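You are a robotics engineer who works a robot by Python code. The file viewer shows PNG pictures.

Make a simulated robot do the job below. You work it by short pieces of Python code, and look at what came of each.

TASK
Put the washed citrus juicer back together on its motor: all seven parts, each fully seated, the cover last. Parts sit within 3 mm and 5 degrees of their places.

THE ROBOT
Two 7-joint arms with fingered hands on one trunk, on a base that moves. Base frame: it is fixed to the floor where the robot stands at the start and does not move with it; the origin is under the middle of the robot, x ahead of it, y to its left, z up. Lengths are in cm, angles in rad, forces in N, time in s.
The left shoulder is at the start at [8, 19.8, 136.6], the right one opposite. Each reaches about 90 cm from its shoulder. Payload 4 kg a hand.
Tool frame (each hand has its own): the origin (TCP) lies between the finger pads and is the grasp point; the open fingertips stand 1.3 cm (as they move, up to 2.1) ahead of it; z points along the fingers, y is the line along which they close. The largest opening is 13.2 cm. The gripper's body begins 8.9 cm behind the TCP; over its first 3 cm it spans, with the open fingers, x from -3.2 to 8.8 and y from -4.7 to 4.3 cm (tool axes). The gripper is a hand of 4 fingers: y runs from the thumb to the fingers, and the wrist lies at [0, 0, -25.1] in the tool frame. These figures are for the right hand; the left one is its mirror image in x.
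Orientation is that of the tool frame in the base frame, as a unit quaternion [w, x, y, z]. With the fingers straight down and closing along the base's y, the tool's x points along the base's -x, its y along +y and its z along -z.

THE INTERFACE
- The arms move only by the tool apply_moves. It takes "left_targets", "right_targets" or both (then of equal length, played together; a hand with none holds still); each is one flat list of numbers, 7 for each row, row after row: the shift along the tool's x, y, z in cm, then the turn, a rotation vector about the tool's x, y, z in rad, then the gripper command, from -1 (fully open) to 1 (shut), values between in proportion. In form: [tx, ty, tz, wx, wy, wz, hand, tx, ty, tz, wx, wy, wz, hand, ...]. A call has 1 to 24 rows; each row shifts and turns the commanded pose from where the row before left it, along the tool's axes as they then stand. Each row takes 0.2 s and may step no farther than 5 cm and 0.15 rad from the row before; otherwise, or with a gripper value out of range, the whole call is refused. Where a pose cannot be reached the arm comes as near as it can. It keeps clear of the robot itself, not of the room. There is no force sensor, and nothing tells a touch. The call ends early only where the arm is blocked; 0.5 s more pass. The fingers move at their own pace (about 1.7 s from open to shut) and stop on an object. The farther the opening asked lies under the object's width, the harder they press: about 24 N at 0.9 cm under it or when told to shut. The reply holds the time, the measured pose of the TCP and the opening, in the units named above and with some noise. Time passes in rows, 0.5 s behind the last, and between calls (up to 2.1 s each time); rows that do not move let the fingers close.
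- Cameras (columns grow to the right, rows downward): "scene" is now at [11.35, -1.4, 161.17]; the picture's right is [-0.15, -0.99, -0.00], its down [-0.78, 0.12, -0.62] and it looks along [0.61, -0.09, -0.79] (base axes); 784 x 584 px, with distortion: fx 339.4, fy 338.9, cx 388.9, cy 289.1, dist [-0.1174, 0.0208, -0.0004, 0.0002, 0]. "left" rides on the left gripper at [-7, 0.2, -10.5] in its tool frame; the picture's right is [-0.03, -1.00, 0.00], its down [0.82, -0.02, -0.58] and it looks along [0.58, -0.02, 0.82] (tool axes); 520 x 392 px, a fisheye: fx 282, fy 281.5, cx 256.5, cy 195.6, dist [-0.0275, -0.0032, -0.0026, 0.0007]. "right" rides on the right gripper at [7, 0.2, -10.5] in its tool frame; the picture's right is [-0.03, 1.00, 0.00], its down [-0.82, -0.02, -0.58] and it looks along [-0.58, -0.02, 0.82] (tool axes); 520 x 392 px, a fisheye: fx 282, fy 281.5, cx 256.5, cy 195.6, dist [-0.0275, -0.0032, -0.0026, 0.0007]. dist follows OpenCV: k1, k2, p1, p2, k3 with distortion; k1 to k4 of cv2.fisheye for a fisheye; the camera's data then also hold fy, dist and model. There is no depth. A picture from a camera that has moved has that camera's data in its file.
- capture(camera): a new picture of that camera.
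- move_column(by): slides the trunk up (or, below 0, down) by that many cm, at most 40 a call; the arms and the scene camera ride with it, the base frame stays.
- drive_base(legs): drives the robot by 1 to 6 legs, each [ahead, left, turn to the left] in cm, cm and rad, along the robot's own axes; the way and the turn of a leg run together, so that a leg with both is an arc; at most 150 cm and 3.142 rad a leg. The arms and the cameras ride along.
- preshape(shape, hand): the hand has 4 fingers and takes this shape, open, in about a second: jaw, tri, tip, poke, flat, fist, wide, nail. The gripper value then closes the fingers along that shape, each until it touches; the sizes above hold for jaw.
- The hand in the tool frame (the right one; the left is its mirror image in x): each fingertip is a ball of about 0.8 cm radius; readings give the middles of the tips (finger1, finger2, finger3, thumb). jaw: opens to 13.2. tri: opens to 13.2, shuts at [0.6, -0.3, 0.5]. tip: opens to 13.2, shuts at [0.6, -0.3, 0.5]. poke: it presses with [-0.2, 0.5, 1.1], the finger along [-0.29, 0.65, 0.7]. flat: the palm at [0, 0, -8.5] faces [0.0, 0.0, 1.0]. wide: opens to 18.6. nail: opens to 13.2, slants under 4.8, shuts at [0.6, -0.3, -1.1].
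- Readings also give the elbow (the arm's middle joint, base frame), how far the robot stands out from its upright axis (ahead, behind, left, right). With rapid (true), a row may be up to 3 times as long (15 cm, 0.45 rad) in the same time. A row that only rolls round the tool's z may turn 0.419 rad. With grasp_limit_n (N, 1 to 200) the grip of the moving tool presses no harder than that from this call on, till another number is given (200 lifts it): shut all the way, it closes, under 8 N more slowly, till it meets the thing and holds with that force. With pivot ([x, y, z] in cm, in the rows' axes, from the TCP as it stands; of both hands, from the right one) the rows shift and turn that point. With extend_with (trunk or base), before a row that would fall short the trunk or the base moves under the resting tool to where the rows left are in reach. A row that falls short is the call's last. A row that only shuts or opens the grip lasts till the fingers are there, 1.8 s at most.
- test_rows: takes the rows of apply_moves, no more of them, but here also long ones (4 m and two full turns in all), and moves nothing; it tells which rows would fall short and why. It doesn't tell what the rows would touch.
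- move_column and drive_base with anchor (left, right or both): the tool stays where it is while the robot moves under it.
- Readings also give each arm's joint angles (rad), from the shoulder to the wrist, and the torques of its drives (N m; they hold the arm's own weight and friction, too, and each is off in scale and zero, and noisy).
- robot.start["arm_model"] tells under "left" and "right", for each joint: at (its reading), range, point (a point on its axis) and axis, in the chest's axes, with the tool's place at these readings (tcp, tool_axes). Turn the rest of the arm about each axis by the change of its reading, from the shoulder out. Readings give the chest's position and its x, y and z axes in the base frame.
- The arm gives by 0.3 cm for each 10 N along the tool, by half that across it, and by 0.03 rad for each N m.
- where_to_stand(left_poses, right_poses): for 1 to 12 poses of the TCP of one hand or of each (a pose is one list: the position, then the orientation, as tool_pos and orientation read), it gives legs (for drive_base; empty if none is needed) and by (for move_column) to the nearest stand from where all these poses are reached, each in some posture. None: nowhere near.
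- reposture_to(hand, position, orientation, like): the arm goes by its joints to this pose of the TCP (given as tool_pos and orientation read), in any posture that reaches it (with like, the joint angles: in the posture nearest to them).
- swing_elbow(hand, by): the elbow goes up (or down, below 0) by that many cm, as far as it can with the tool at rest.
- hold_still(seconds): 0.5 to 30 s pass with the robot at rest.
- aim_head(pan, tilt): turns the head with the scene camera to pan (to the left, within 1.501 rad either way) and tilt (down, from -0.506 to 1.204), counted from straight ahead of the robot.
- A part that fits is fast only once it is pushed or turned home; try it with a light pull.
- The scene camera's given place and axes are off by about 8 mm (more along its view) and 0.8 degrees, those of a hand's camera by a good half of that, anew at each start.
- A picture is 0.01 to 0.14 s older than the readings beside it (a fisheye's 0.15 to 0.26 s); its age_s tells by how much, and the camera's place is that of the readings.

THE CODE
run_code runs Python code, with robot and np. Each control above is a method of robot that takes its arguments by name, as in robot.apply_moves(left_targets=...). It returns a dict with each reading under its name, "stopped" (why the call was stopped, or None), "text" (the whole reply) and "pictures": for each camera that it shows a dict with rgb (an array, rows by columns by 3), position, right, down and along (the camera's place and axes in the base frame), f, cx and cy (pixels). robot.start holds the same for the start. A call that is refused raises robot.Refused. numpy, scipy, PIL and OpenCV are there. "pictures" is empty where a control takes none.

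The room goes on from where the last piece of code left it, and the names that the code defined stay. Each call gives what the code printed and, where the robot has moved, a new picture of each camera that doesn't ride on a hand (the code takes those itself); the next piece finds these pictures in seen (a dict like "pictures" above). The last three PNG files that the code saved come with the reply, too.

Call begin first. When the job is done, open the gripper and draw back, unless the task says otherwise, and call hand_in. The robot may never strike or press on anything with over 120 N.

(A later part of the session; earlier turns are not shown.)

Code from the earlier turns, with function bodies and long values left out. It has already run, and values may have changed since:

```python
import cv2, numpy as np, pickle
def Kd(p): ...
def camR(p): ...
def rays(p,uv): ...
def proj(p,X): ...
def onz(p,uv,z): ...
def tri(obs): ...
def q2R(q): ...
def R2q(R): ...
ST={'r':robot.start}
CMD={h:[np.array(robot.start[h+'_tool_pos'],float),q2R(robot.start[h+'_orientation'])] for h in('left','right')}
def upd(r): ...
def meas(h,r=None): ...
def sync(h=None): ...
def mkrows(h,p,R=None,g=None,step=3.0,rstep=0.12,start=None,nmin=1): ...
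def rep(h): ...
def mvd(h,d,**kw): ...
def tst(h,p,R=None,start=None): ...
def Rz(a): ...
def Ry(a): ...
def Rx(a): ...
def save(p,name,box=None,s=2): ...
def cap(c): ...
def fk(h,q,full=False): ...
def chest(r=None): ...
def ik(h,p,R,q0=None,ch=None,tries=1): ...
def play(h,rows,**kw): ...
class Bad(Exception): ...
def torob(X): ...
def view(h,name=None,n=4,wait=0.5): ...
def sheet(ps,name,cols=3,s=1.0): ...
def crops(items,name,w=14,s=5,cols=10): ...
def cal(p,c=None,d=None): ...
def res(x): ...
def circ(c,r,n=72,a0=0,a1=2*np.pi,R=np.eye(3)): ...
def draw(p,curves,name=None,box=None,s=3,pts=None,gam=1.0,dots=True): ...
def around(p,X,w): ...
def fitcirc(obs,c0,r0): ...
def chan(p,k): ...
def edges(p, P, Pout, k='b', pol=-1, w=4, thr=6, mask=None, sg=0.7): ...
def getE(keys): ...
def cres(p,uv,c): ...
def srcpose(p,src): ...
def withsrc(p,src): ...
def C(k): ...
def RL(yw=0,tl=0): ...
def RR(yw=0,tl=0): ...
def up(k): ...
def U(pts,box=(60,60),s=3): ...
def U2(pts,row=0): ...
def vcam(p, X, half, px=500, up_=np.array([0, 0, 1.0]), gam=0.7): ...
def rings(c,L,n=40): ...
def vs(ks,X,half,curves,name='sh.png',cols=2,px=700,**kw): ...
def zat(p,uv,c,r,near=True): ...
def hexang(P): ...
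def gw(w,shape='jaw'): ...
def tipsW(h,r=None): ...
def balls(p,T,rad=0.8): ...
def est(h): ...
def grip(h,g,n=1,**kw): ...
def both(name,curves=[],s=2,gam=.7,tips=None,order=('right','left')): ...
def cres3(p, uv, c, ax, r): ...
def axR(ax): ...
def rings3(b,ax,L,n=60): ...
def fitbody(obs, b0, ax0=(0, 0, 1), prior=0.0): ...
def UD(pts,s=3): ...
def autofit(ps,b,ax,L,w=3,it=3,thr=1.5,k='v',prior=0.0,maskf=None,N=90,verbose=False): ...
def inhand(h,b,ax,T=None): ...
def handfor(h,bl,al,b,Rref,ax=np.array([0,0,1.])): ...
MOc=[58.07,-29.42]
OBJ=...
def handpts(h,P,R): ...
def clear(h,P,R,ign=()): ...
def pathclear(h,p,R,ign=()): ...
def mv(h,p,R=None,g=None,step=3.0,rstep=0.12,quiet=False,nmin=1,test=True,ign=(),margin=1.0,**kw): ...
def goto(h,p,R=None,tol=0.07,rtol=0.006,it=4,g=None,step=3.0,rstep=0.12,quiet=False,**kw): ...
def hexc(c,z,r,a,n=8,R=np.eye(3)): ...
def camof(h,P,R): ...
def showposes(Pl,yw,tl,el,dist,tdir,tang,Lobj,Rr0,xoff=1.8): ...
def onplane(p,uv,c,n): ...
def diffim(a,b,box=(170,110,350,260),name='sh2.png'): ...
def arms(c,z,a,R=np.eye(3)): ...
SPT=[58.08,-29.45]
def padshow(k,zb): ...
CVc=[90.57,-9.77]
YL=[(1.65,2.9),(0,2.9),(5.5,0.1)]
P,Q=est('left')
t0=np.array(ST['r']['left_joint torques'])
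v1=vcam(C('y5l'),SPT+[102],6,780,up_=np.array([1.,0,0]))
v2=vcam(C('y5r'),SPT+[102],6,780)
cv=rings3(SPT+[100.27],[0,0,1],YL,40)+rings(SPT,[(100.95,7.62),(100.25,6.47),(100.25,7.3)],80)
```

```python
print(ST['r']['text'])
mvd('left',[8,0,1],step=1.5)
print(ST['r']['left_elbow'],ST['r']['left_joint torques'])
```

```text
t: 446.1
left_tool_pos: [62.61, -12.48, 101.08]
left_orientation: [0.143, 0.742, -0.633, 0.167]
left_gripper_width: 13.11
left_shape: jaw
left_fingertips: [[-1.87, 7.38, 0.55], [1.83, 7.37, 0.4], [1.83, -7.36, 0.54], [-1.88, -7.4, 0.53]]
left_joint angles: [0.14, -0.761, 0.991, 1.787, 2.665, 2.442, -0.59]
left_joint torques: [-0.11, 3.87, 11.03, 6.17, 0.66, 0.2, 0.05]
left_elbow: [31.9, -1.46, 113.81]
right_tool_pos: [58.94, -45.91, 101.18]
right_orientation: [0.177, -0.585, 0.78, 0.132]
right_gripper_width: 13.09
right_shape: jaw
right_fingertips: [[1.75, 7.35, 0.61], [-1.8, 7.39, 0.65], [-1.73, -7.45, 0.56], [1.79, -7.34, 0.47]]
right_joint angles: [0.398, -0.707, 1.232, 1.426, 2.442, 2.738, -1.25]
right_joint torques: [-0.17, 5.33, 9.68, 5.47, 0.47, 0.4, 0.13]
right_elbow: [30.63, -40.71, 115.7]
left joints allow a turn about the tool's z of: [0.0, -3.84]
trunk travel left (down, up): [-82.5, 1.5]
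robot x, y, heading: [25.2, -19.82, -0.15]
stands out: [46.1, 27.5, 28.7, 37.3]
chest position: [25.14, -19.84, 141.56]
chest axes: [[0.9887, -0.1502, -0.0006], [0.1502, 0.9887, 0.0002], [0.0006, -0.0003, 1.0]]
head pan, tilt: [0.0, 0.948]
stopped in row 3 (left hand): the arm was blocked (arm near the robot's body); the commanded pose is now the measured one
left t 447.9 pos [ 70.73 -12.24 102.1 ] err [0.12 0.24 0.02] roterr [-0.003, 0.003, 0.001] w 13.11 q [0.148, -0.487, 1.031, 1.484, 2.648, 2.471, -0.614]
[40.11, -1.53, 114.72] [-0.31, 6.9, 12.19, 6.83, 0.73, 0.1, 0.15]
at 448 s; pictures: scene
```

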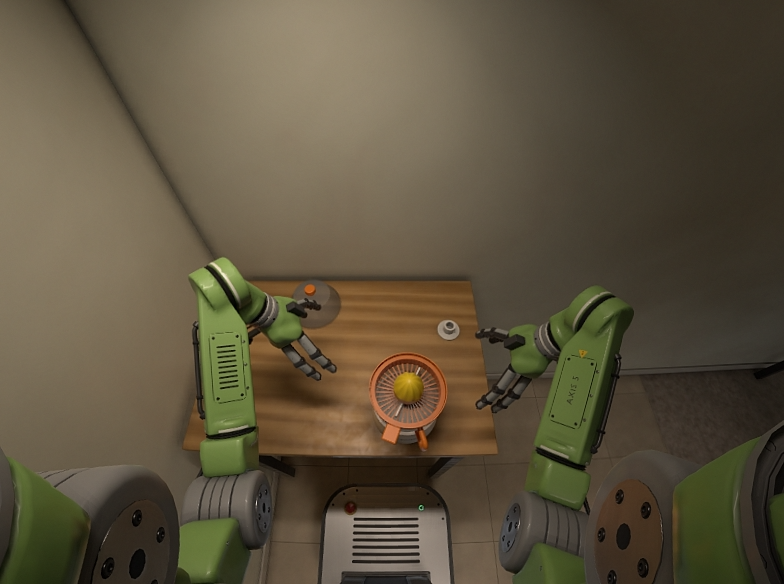

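```python
mv('left',[78,-9,101],RL(-0.6,0.4))
mv('left',[79,-8,96],RL(0,0.55)); view('left','v0',n=8)
mv('left',[80,-8,99],RL(0,0.3))
mv('left',[88,-9.3,98.5],RL(0,0.0)); view('left','v1',n=8)
CL=[(0,7.2),(5.6,5.06),(8.3,1.4)]
vv=vs(['v0','v1','y3r','c0'],CVc+[89],8.5,rings3(CVc+[85.15],[0,0,1],CL),px=700)
```

```text
left t 449.7 pos [ 78.13  -9.14 100.97] err [ 0.13 -0.14 -0.03] roterr [-0.004, -0.003, 0.004] w 13.11 q [0.129, -0.321, 0.824, 1.552, 2.66, 2.161, 0.18]
left t 451.3 pos [79.11 -8.02 95.79] err [ 0.11 -0.02 -0.21] roterr [-0.003, 0.006, 0.003] w 13.11 q [0.005, -0.387, 0.578, 1.717, 2.663, 1.625, 1.084]
left t 452.8 pos [80.27 -8.05 98.75] err [ 0.27 -0.05 -0.25] roterr [0.001, 0.002, 0.0] w 13.11 q [0.005, -0.216, 0.752, 1.484, 2.409, 2.131, 0.831]
left t 453.9 pos [88.35 -9.29 98.16] err [ 0.35  0.01 -0.34] roterr [0.0, 0.004, 0.002] w 13.11 q [0.003, 0.377, 0.592, 0.843, 2.314, 2.283, 0.738]
at 454 s; pictures: scene, sh.png
```

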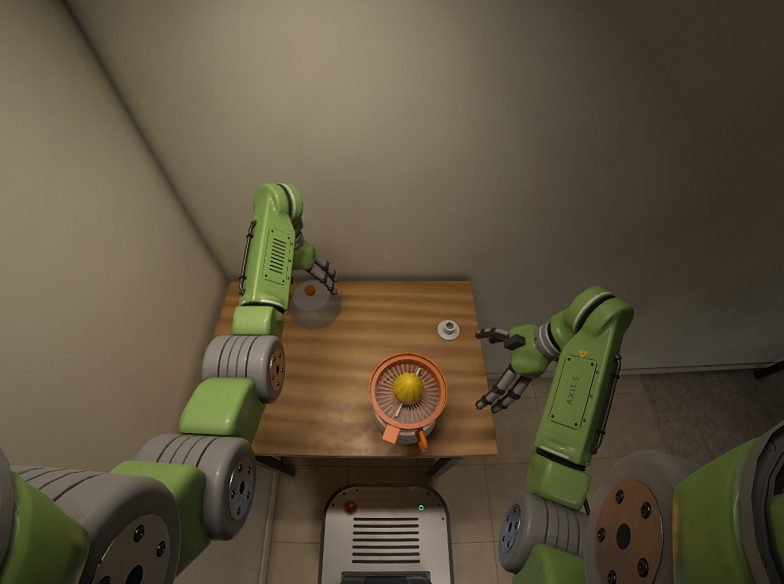

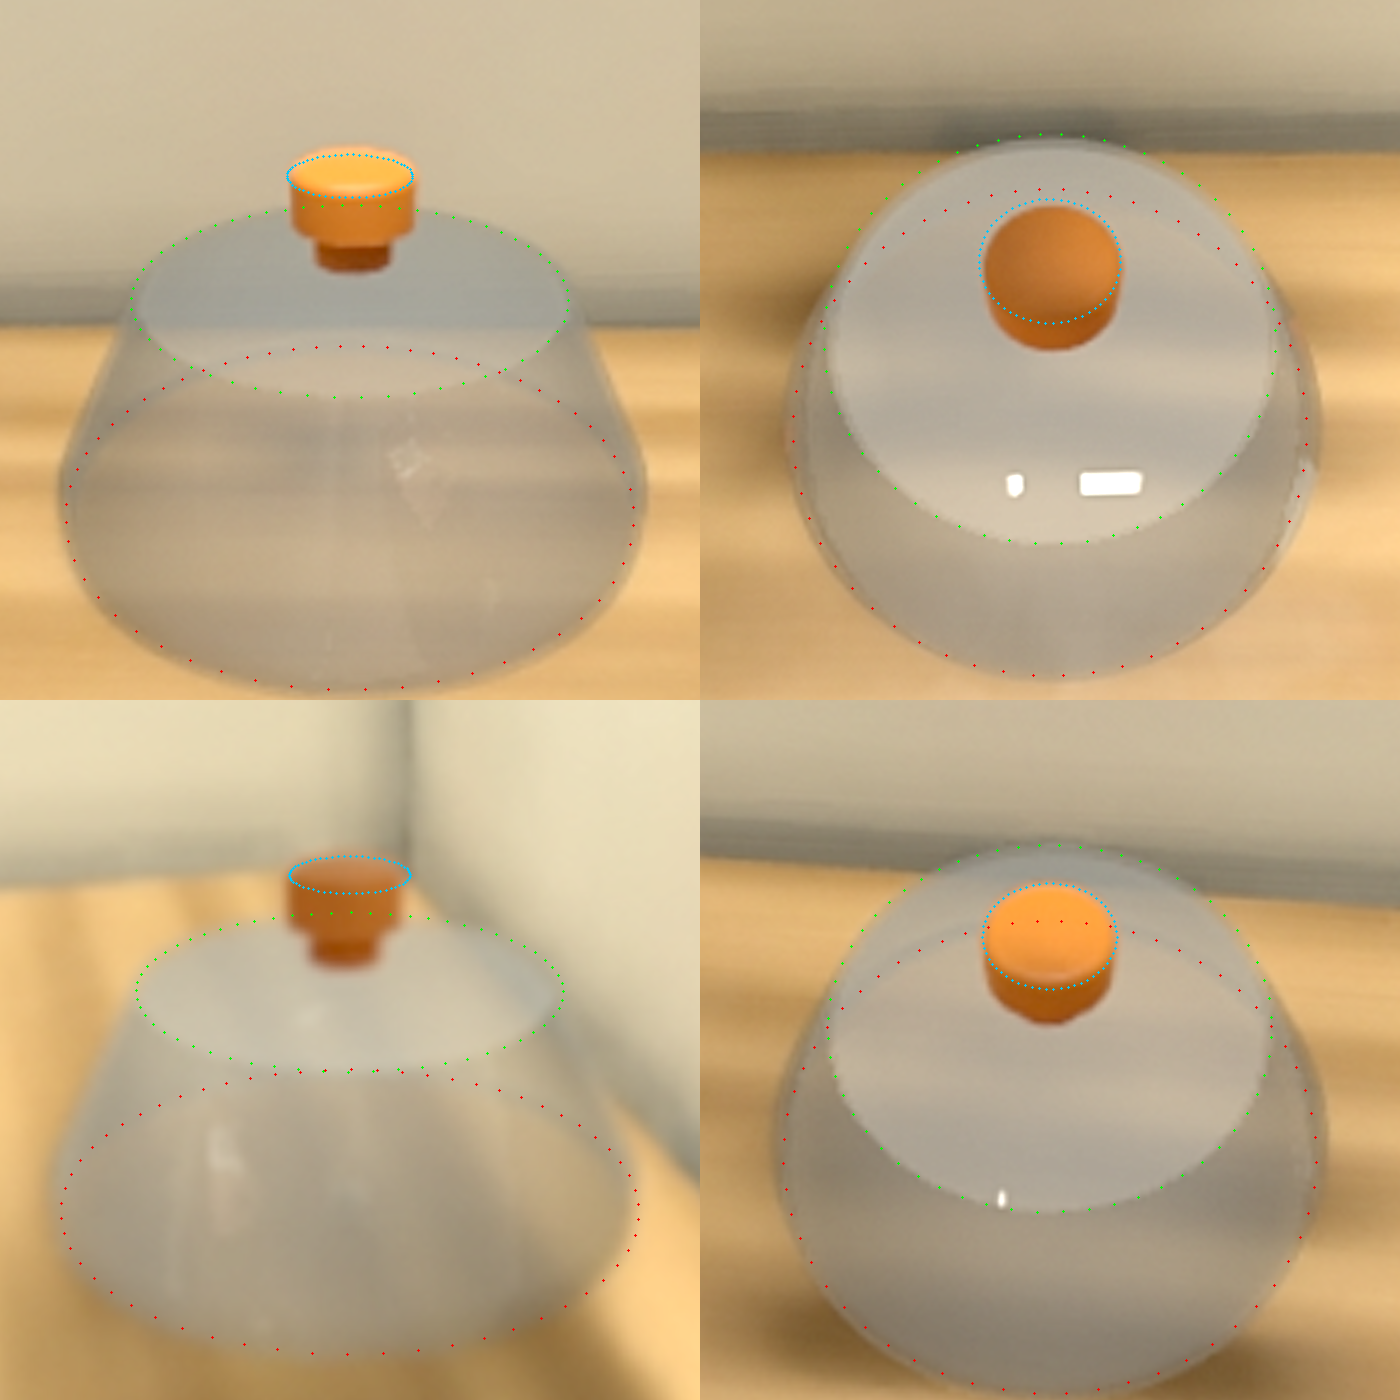

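```python
print(fitcirc([(vv[0],[(289,170),(417,170),(352,146),(352,196)]),(vv[1],[(283,268),(422,268),(352,206),(352,324)]),(vv[3],[(283,233),(418,233),(350,182),(350,286)])],CVc+[93.5],1.4))
print(fitcirc([(vv[0],[(352,697),(100,610),(600,610)]),(vv[1],[(350,682),(150,594),(555,592)]),(vv[2],[(345,663),(100,592),(592,592)])],CVc+[85.15],7.3))
CVc=[90.52,-9.78]
grip('left',gw(3.6))
goto('left',CVc+[96],RL(0,0),step=1.5,ign=('knob',),it=1)
goto('left',CVc+[93.05],RL(0,0),step=0.8,ign=('knob',),margin=0.3,it=3)
grip('left',gw(2.0),2)
grip('left',1.0,grasp_limit_n=10)
view('left','v2',n=4,wait=1.0); print(ST['r']['left_gripper_width'],ST['r']['left_fingertips'])
mvd('left',[0,0,1.5],step=0.5,ign=('knob','cover'))
view('left','v3',n=6,wait=0.5); print(ST['r']['left_gripper_width'],ST['r']['left_fingertips'])
view('left','v4',n=6,wait=3); print(ST['r']['left_gripper_width'],ST['r']['left_fingertips'])
CL=[(0,7.3),(5.6,5.06),(8.35,1.4)]
sheet([np.rot90(draw(C(k),rings3(CVc+[z],[0,0,1],CL),s=2,gam=.7),2).copy() for k,z in (('v2',85.15),('v4',86.65))],'sh.png',1)
diffim('v3','v4')
```

```text
(array([90.41, -9.8 , 93.68,  1.38]), np.float64(5.828615018071497))
(array([90.49, -9.78, 85.11,  7.29]), np.float64(2.3087325099588143))
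left w 3.6 [[-1.78, 2.47, 0.49], [1.8, 2.46, 0.5], [1.81, -2.52, 0.43], [-1.93, -2.64, 0.5]]
left goto 1 pos [90.28 -9.73 96.08] err [-0.24  0.05  0.08] rot [0.001, 0.005, 0.001] w 3.6 q [0.0, 0.508, 0.443, 0.766, 2.407, 2.131, 0.834]
left goto 3 pos [90.5  -9.79 93.12] err [-0.02 -0.01  0.07] rot [-0.002, -0.006, 0.002] w 3.6 q [0.0, 0.539, 0.354, 0.75, 2.48, 2.002, 0.908]
left w 2.0 [[-1.78, 1.66, 0.35], [1.77, 1.64, 0.38], [1.87, -1.58, 0.38], [-1.82, -1.69, 0.43]]
left w 0.04 [[-1.83, 0.71, 0.42], [1.76, 0.61, 0.39], [1.75, -0.68, 0.48], [-1.96, -0.57, 0.4]]
0.04 [[-1.83, 0.71, 0.42], [1.76, 0.61, 0.39], [1.75, -0.68, 0.48], [-1.96, -0.57, 0.4]]
left t 464.8 pos [90.45 -9.75 94.76] err [-0.05  0.04  0.14] roterr [0.002, 0.002, -0.002] w 0.01 q [-0.002, 0.522, 0.398, 0.766, 2.445, 2.066, 0.874]
0.01 [[-1.83, 0.48, 0.48], [1.76, 0.61, 0.39], [1.75, -0.68, 0.48], [-1.93, -0.44, 0.37]]
0.01 [[-1.83, 0.48, 0.48], [1.76, 0.61, 0.39], [1.75, -0.68, 0.48], [-1.93, -0.44, 0.37]]
at 468 s; pictures: scene, sh.png, sh2.png
```

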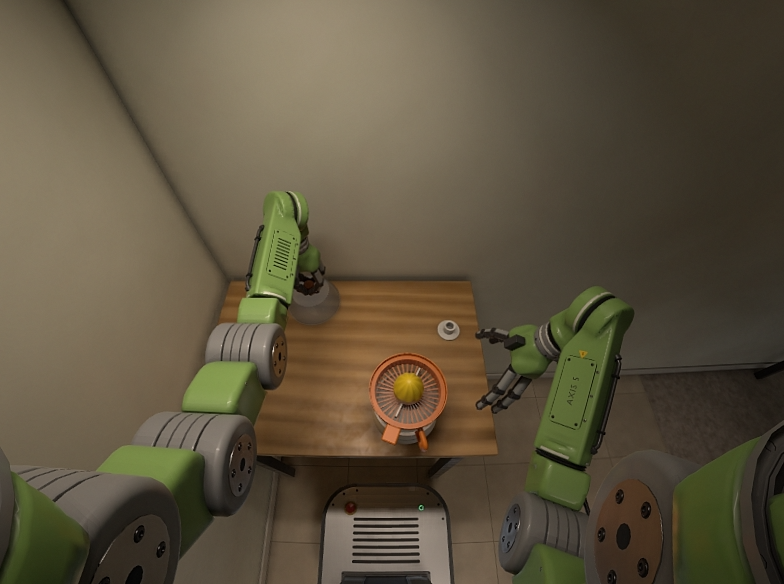

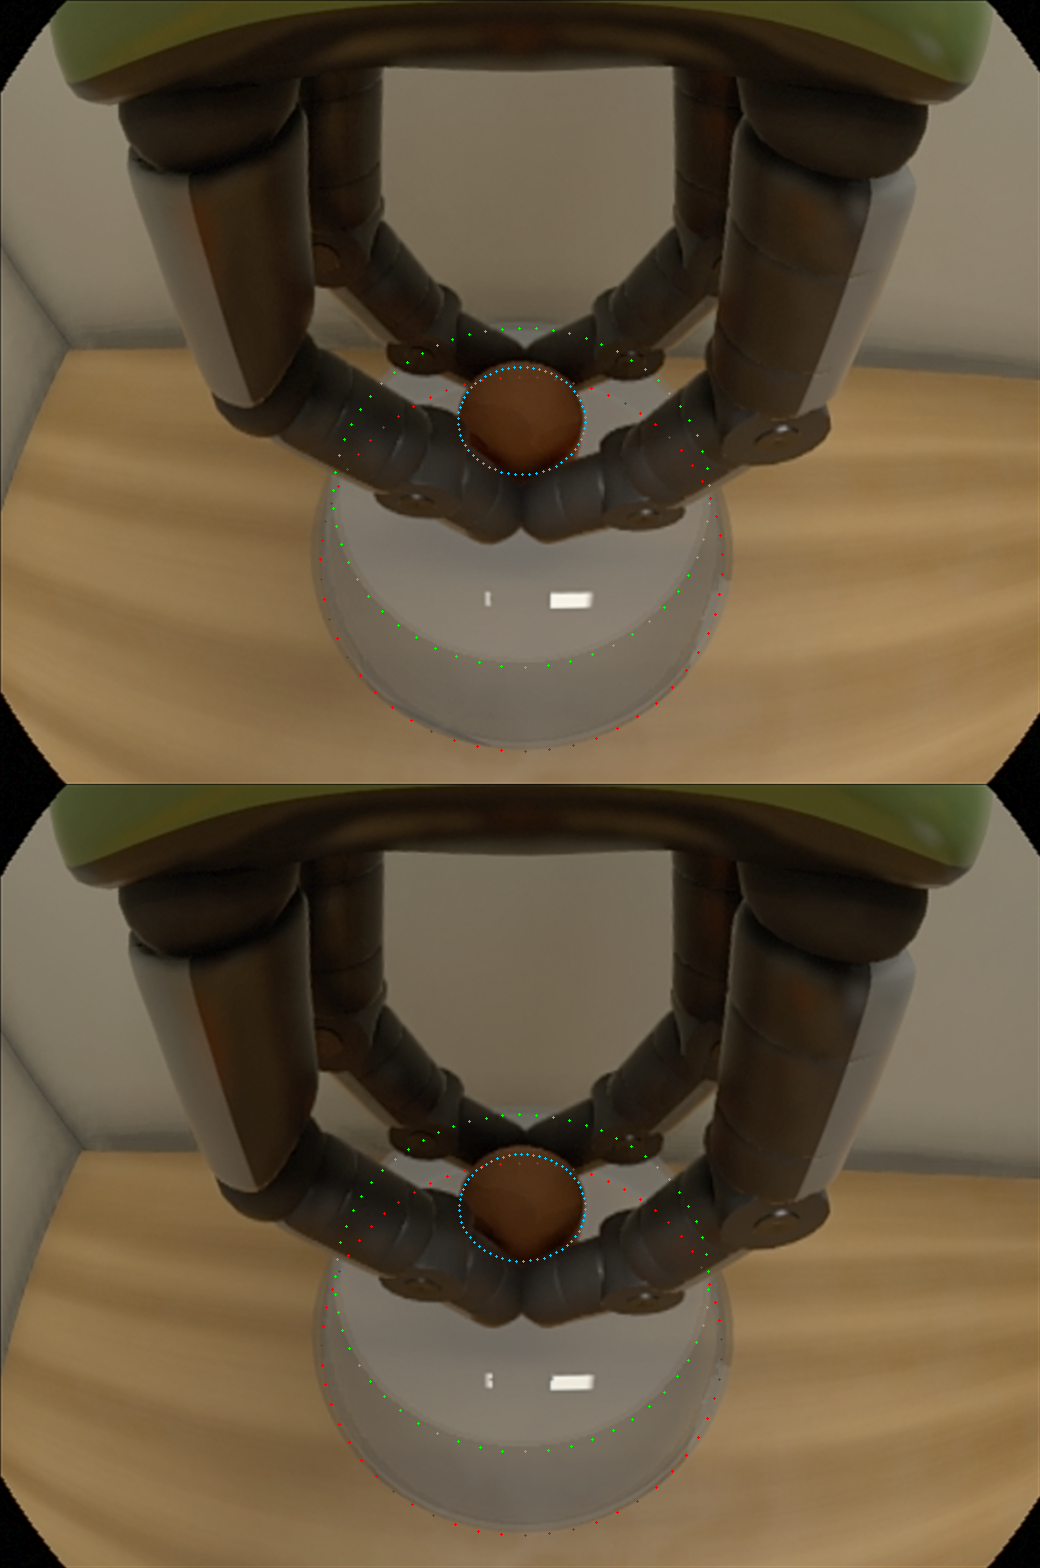

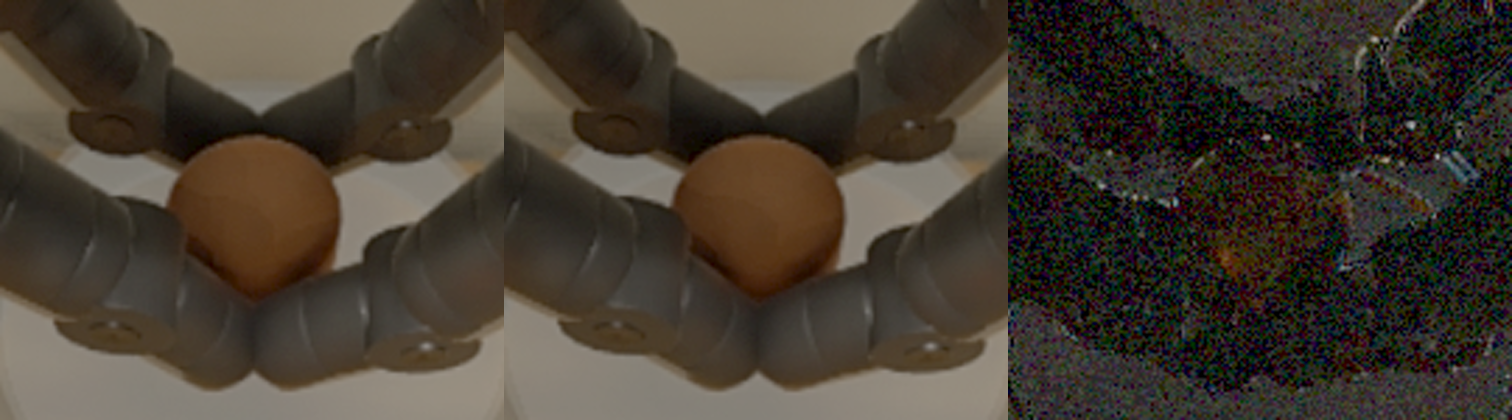

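```python
del OBJ['cover'],OBJ['knob']
mv('left',[89,-9.5,106],RL(0,0),step=2.5)
mv('right',[73,-49,101.3],RR(1.45,0.45),step=2.5)
r=upd(robot.drive_base(legs=[[-16,0,0]])); sync(); print(r['robot x, y, heading'],r['stopped'],meas('left')[0],meas('right')[0],r['left_fingertips'])
for P_ in ([72,-9,115.3],SPT+[115.3],SPT+[108]): print(tst('left',P_,RL(0,0))[:150])
mv('left',[72,-9,115.3],RL(0,0),step=2.5)
mv('left',SPT+[115.3],RL(0,0),step=2.5)
view('left','v5l',n=4,wait=0.5);view('right','v5r',n=4,wait=0)
P,R=C('v5l')['T']; b=P+R@[0,0,7.95]; print(b)
cv=rings3(b,-R[:,2],CL)+rings(SPT,[(100.95,7.62)])
sheet([np.rot90(draw(C(k),cv,s=2,gam=.7),2).copy() for k in ('v5l','v5r')],'sh.png',1)
```

```text
left t 469.9 pos [ 88.84  -9.54 106.33] err [-0.16 -0.04  0.33] roterr [-0.002, 0.004, -0.0] w 0.01 q [0.0, 0.403, 0.784, 0.761, 2.124, 2.545, 0.552]
right t 471.6 pos [ 73.06 -48.98 101.51] err [0.06 0.02 0.21] roterr [-0.005, 0.003, -0.009] w 13.09 q [0.295, -0.065, 0.925, 1.07, 2.578, 2.574, -1.028]
[9.12, -17.54, -0.145] None [ 72.27  -6.9  106.43] [ 56.48 -46.47 101.6 ] [[-1.78, 0.68, 0.44], [1.76, 0.61, 0.39], [1.75, -0.68, 0.48], [-1.93, -0.44, 0.37]]
every row is in reach
left fingertips at the last pose, as now bent (base frame): [[70.4, -9.5, 114.7], [73.9, -10.0, 114.7], [74.1, -8.8, 114.6], [70
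every row is in reach
left fingertips at the last pose, as now bent (base frame): [[56.5, -29.9, 114.7], [60.0, -30.5, 114.7], [60.2, -29.3, 114.6], [
every row is in reach
left fingertips at the last pose, as now bent (base frame): [[56.5, -29.9, 107.4], [60.0, -30.5, 107.4], [60.2, -29.3, 107.3], [
left t 475.0 pos [ 72.44  -9.35 115.42] err [ 0.44 -0.35  0.12] roterr [-0.002, 0.004, -0.0] w 0.01 q [-0.042, 0.449, 1.084, 0.482, 1.99, 2.705, 0.459]
left t 478.1 pos [ 58.71 -29.75 114.91] err [ 0.63 -0.3  -0.39] roterr [0.0, 0.002, -0.0] w 0.01 q [-0.518, 0.194, 1.424, 0.368, 2.054, 2.632, 0.998]
[ 58.62 -29.72 107.02]
at 479 s; pictures: scene, sh.png
```

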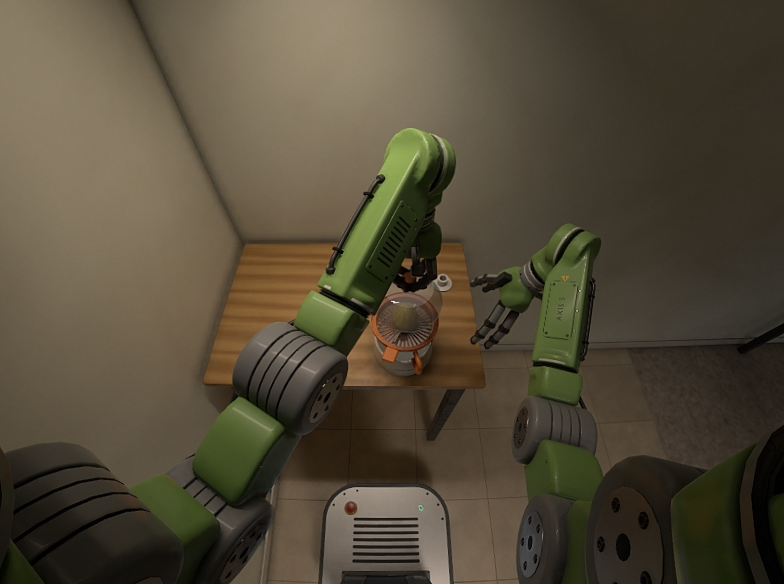

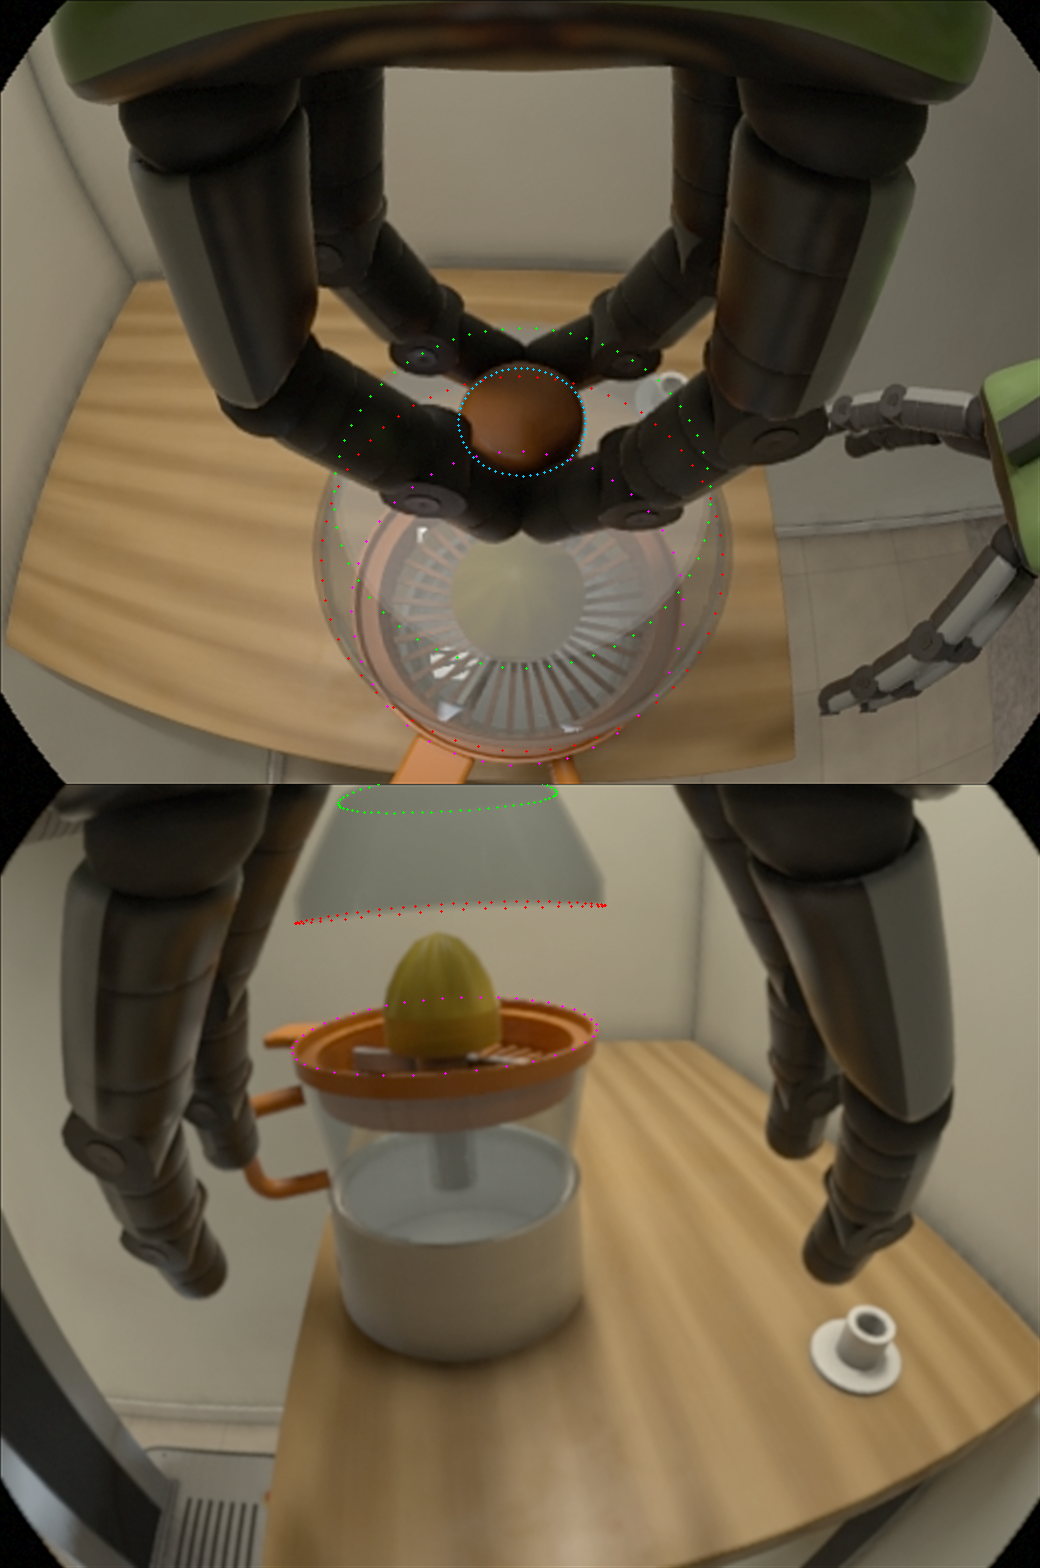

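```python
goto('left',SPT+[113],RL(0,0),step=1,it=1,ign=('asp',))
goto('left',SPT+[109.6],RL(0,0),step=0.8,it=3,ign=('asp',))
view('left','v6l',n=8,wait=0.5);view('right','v6r',n=8,wait=0)
P,R=C('v6l')['T']; b=P+R@[0,0,7.95]; print(b)
CL2=[(0,7.3),(1.2,7.3)]
cv=rings3(b,-R[:,2],CL2,90)+rings(SPT,[(100.95,7.62)],90)
v1=vcam(C('v6l'),SPT+[101.3],8.8,1100,up_=np.array([1.,0,0]));v2=vcam(C('v6r'),SPT+[102],8.8,1500)
save(draw(v1,cv,s=1),'sh.png',s=1); save(draw(v2,cv,s=1)[330:1130],'sh2.png',s=1)
```

```text
left goto 1 pos [ 57.87 -29.3  113.08] err [-0.21  0.15  0.08] rot [-0.0, 0.003, 0.001] w 0.01 q [-0.522, 0.129, 1.429, 0.421, 2.066, 2.616, 1.016]
left goto 3 pos [ 57.99 -29.42 109.47] err [-0.09  0.03 -0.13] rot [-0.0, -0.001, 0.0] w 0.01 q [-0.524, 0.099, 1.312, 0.532, 2.135, 2.524, 1.089]
[ 58.01 -29.43 101.52]
at 482 s; pictures: scene, sh.png, sh2.png
```

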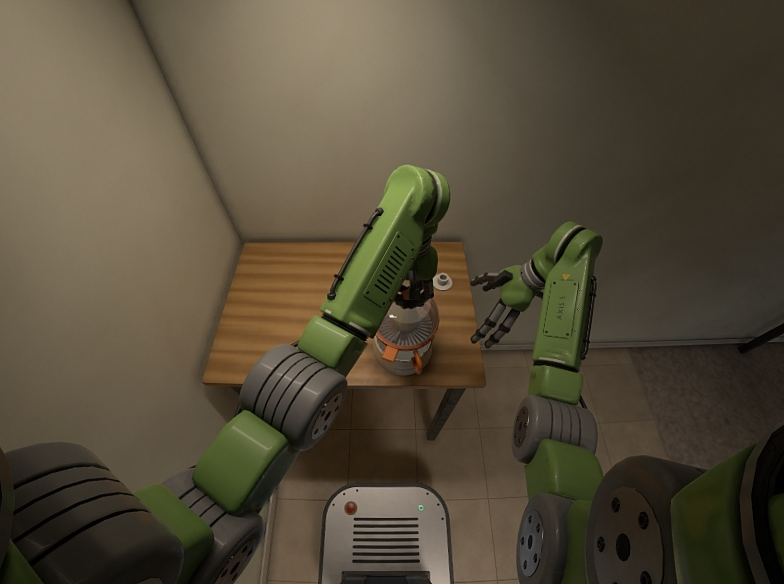

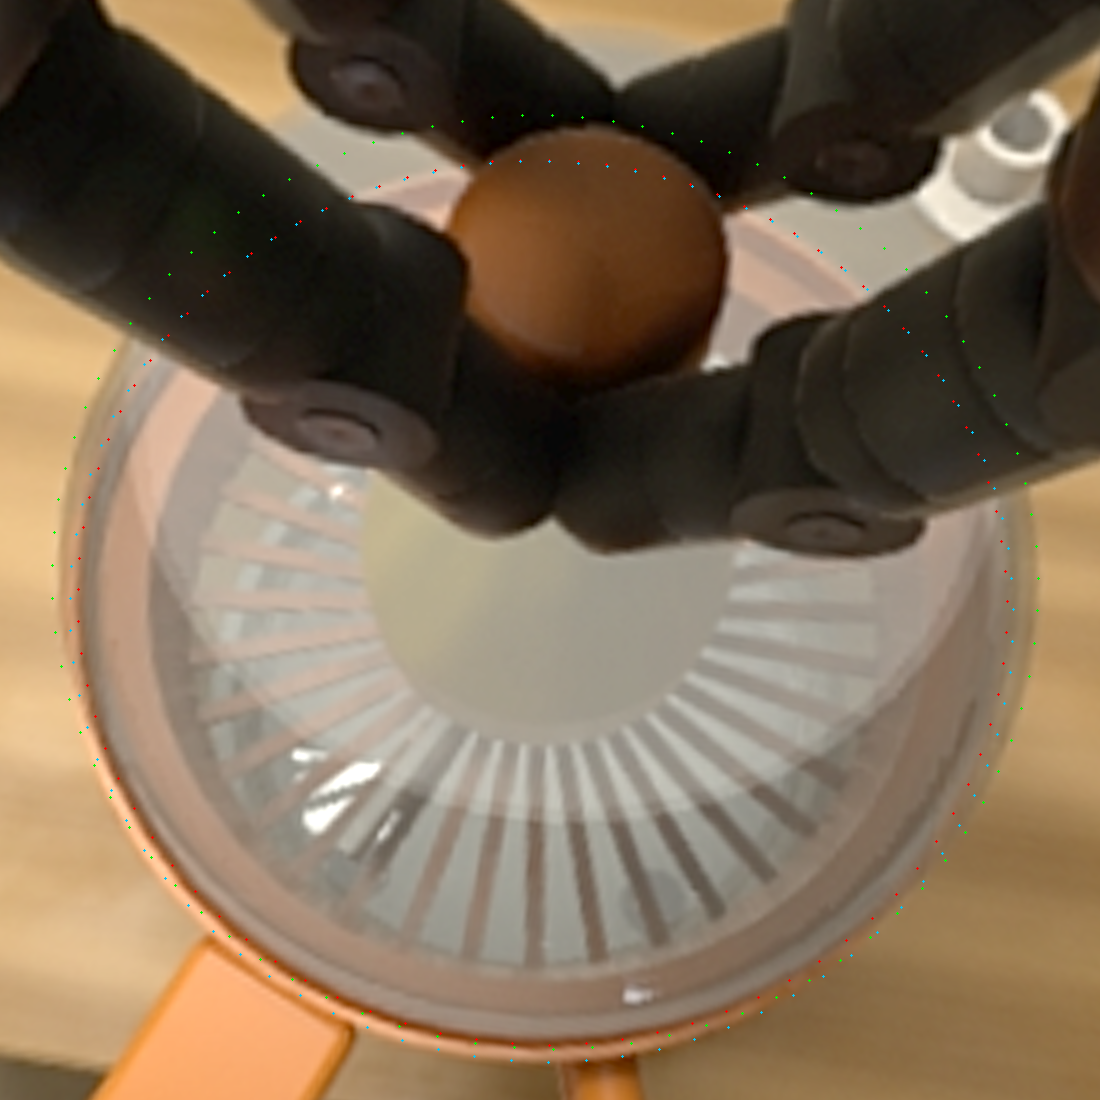

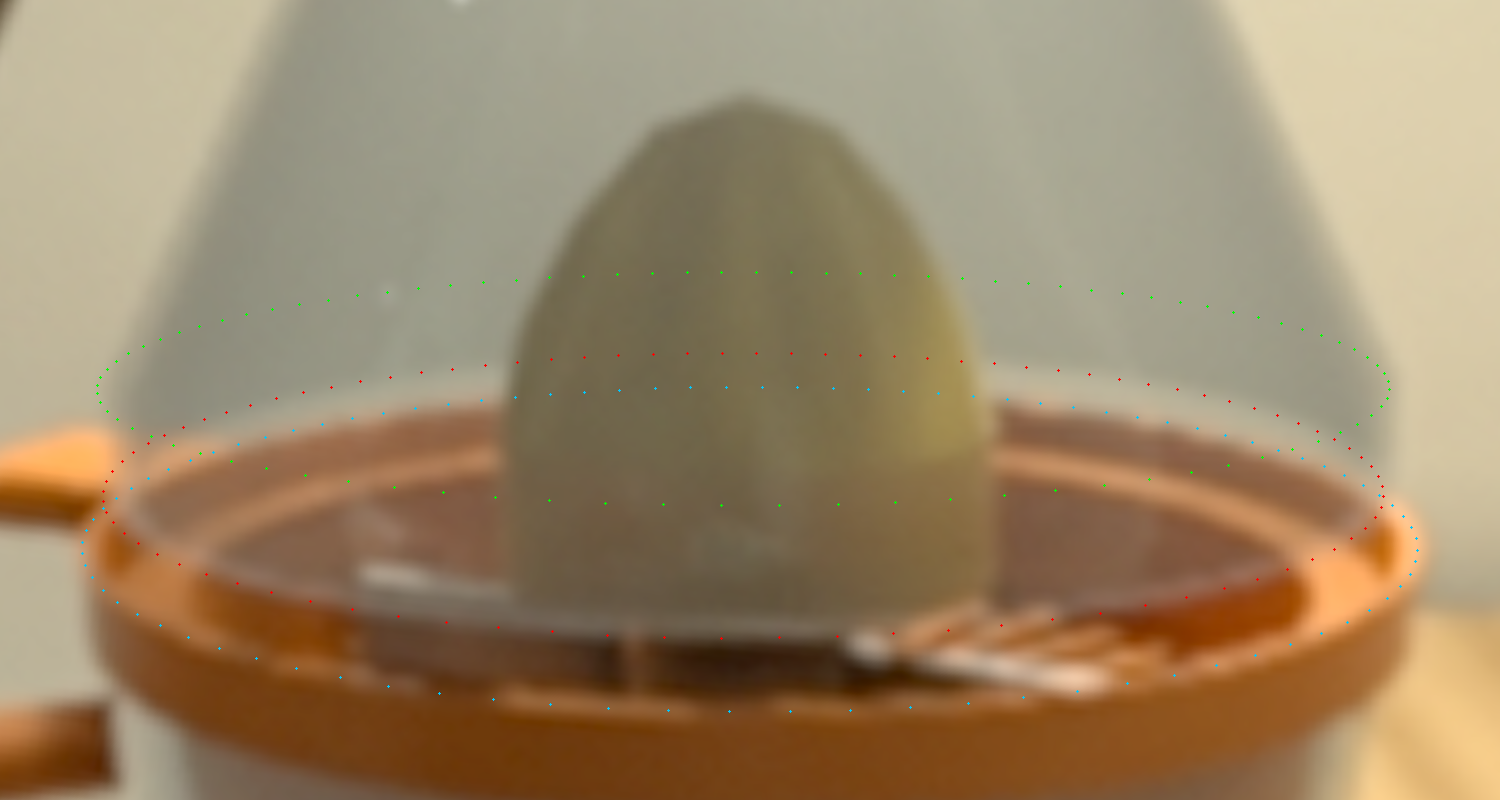

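```python
p=C('v6l')
def polar(p,c,z,r0=6.2,r1=8.4,a0=70,a1=280):
    a=np.radians(np.linspace(a0,a1,1400));r=np.linspace(r1,r0,330);A,Rr=np.meshgrid(a,r)
    X=np.c_[c[0]+(Rr*np.cos(A)).ravel(),c[1]+(Rr*np.sin(A)).ravel(),np.full(A.size,z)]
    uv=proj(p,X).reshape(*A.shape,2).astype(np.float32);im=cv2.remap(p['rgb'],uv[...,0],uv[...,1],cv2.INTER_CUBIC)
    im=(255*(im/255.)**.7).astype(np.uint8)
    for rr in (7.3,7.65):
        y=int((r1-rr)/(r1-r0)*329); im[y,::8]=(255,0,0)
    return im
sheet([polar(p,SPT,100.95),polar(p,SPT,101.55),polar(p,SPT,102.7)],'sh.png',1)
```

```text
at 482 s; pictures: sh.png
```

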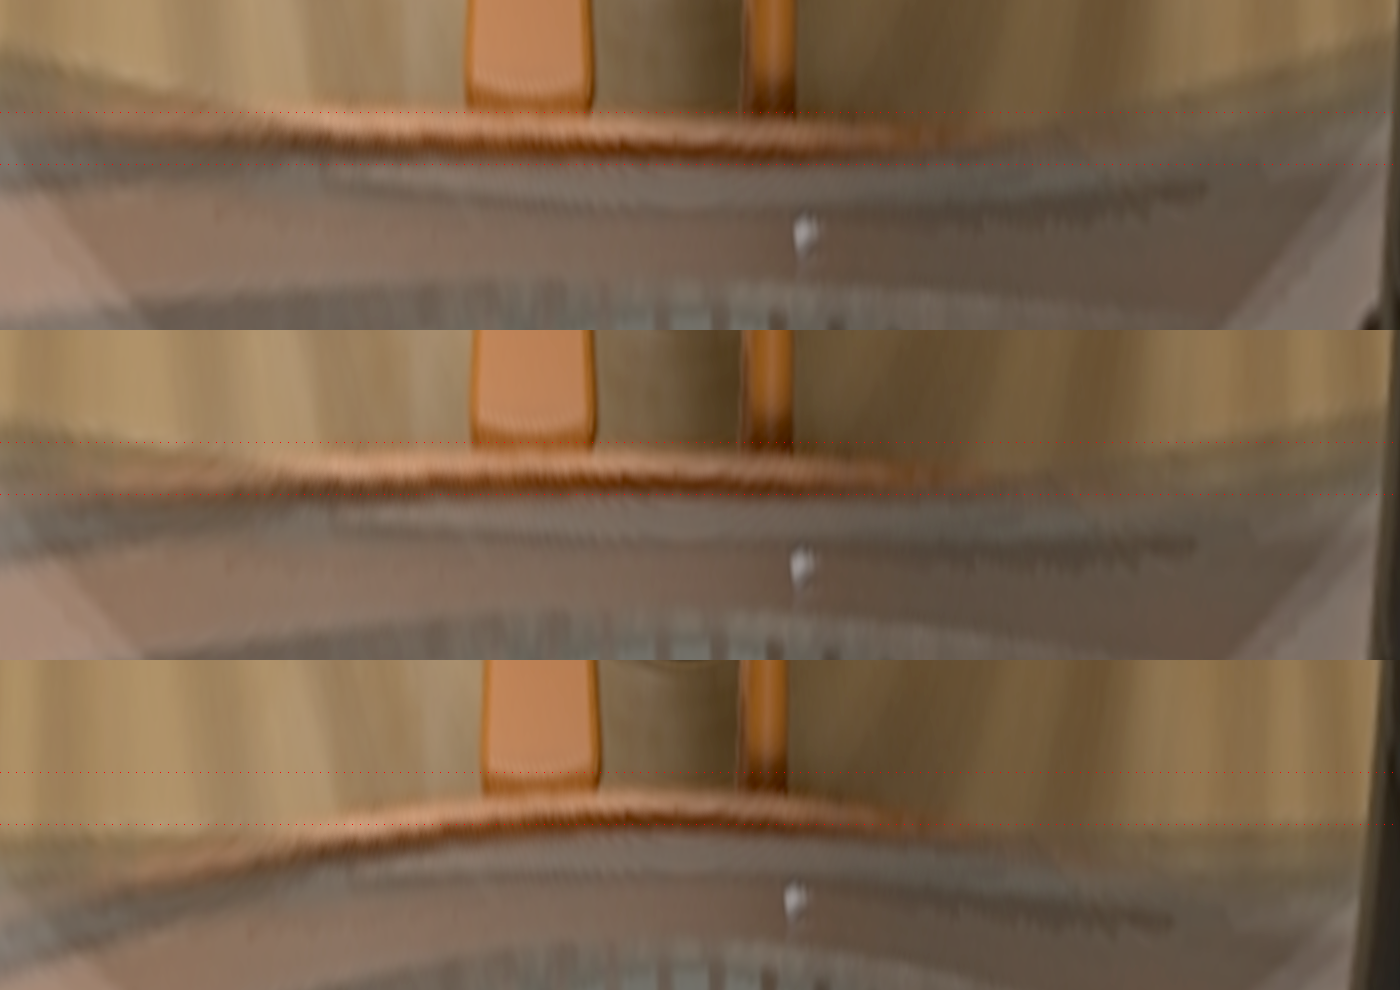

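```python
t0=np.array(ST['r']['left_joint torques'])
mvd('left',[0.02,0.1,-0.3],step=0.2,ign=('asp','mot'))
for i in range(6):
    mvd('left',[0,0,-0.3],step=0.15,ign=('asp','mot')); t=np.array(ST['r']['left_joint torques']); print(t-t0,ST['r']['left_fingertips'])
    if (t0-t)[1:4].sum()>4: break
view('left','v7l',n=8,wait=0.5);view('right','v7r',n=8,wait=0)
cv=rings3(SPT+[100.2],[0,0,1],[(0,7.27),(1.2,7.27),(5.6,5.06),(8.4,1.4)],90)+rings(SPT,[(100.95,7.65)],90)
v1=vcam(C('v7l'),SPT+[101],8.8,1100,up_=np.array([1.,0,0]));v2=vcam(C('v7r'),SPT+[103],8.8,1300)
save(draw(v1,cv,s=1),'sh.png',s=1); save(draw(v2,cv,s=1)[150:1130],'sh2.png',s=1)
```

```text
left t 483.0 pos [ 58.11 -29.3  109.26] err [0.1  0.02 0.09] roterr [0.0, -0.001, -0.0] w 0.01 q [-0.524, 0.093, 1.309, 0.541, 2.14, 2.52, 1.093]
left t 483.7 pos [ 57.92 -29.33 108.86] err [-0.09 -0.01 -0.01] roterr [0.0, -0.001, -0.0] w 0.01 q [-0.524, 0.091, 1.297, 0.552, 2.147, 2.51, 1.101]
[-0.24  0.64 -0.26  0.15  0.02 -0.05  0.05] [[-1.78, 0.68, 0.44], [1.76, 0.61, 0.39], [1.82, -0.49, 0.54], [-1.93, -0.44, 0.37]]
left t 484.3 pos [ 57.95 -29.36 108.7 ] err [-0.06 -0.04  0.13] roterr [-0.002, -0.001, -0.0] w 0.01 q [-0.524, 0.091, 1.29, 0.555, 2.15, 2.505, 1.105]
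[-0.1  -0.27 -0.38  0.29  0.   -0.09  0.02] [[-1.78, 0.68, 0.44], [1.76, 0.61, 0.39], [1.82, -0.49, 0.54], [-1.93, -0.44, 0.37]]
left t 485.2 pos [ 57.96 -29.35 108.19] err [-0.05 -0.03 -0.08] roterr [0.0, -0.001, -0.0] w 0.01 q [-0.525, 0.087, 1.279, 0.564, 2.157, 2.498, 1.112]
[-0.2   0.52 -0.26  0.35  0.08 -0.08  0.06] [[-1.78, 0.68, 0.44], [1.76, 0.61, 0.39], [1.82, -0.49, 0.54], [-1.93, -0.44, 0.37]]
left t 485.7 pos [ 58.04 -29.47 108.14] err [ 0.03 -0.15  0.17] roterr [0.0, -0.001, -0.0] w 0.01 q [-0.524, 0.089, 1.271, 0.567, 2.161, 2.491, 1.115]
[ 0.24 -0.62 -1.46 -0.18  0.08 -0.17  0.05] [[-1.78, 0.68, 0.44], [1.76, 0.61, 0.39], [1.82, -0.49, 0.54], [-1.93, -0.44, 0.37]]
left t 486.3 pos [ 58.06 -29.47 108.09] err [ 0.05 -0.15  0.42] roterr [-0.0, -0.005, -0.0] w 0.01 q [-0.524, 0.093, 1.264, 0.572, 2.166, 2.485, 1.119]
[ 0.93 -3.64 -3.82 -1.63 -0.25 -0.47 -0.01] [[-1.78, 0.68, 0.44], [1.76, 0.61, 0.39], [1.82, -0.49, 0.54], [-1.93, -0.44, 0.37]]
at 487 s; pictures: scene, sh.png, sh2.png
```

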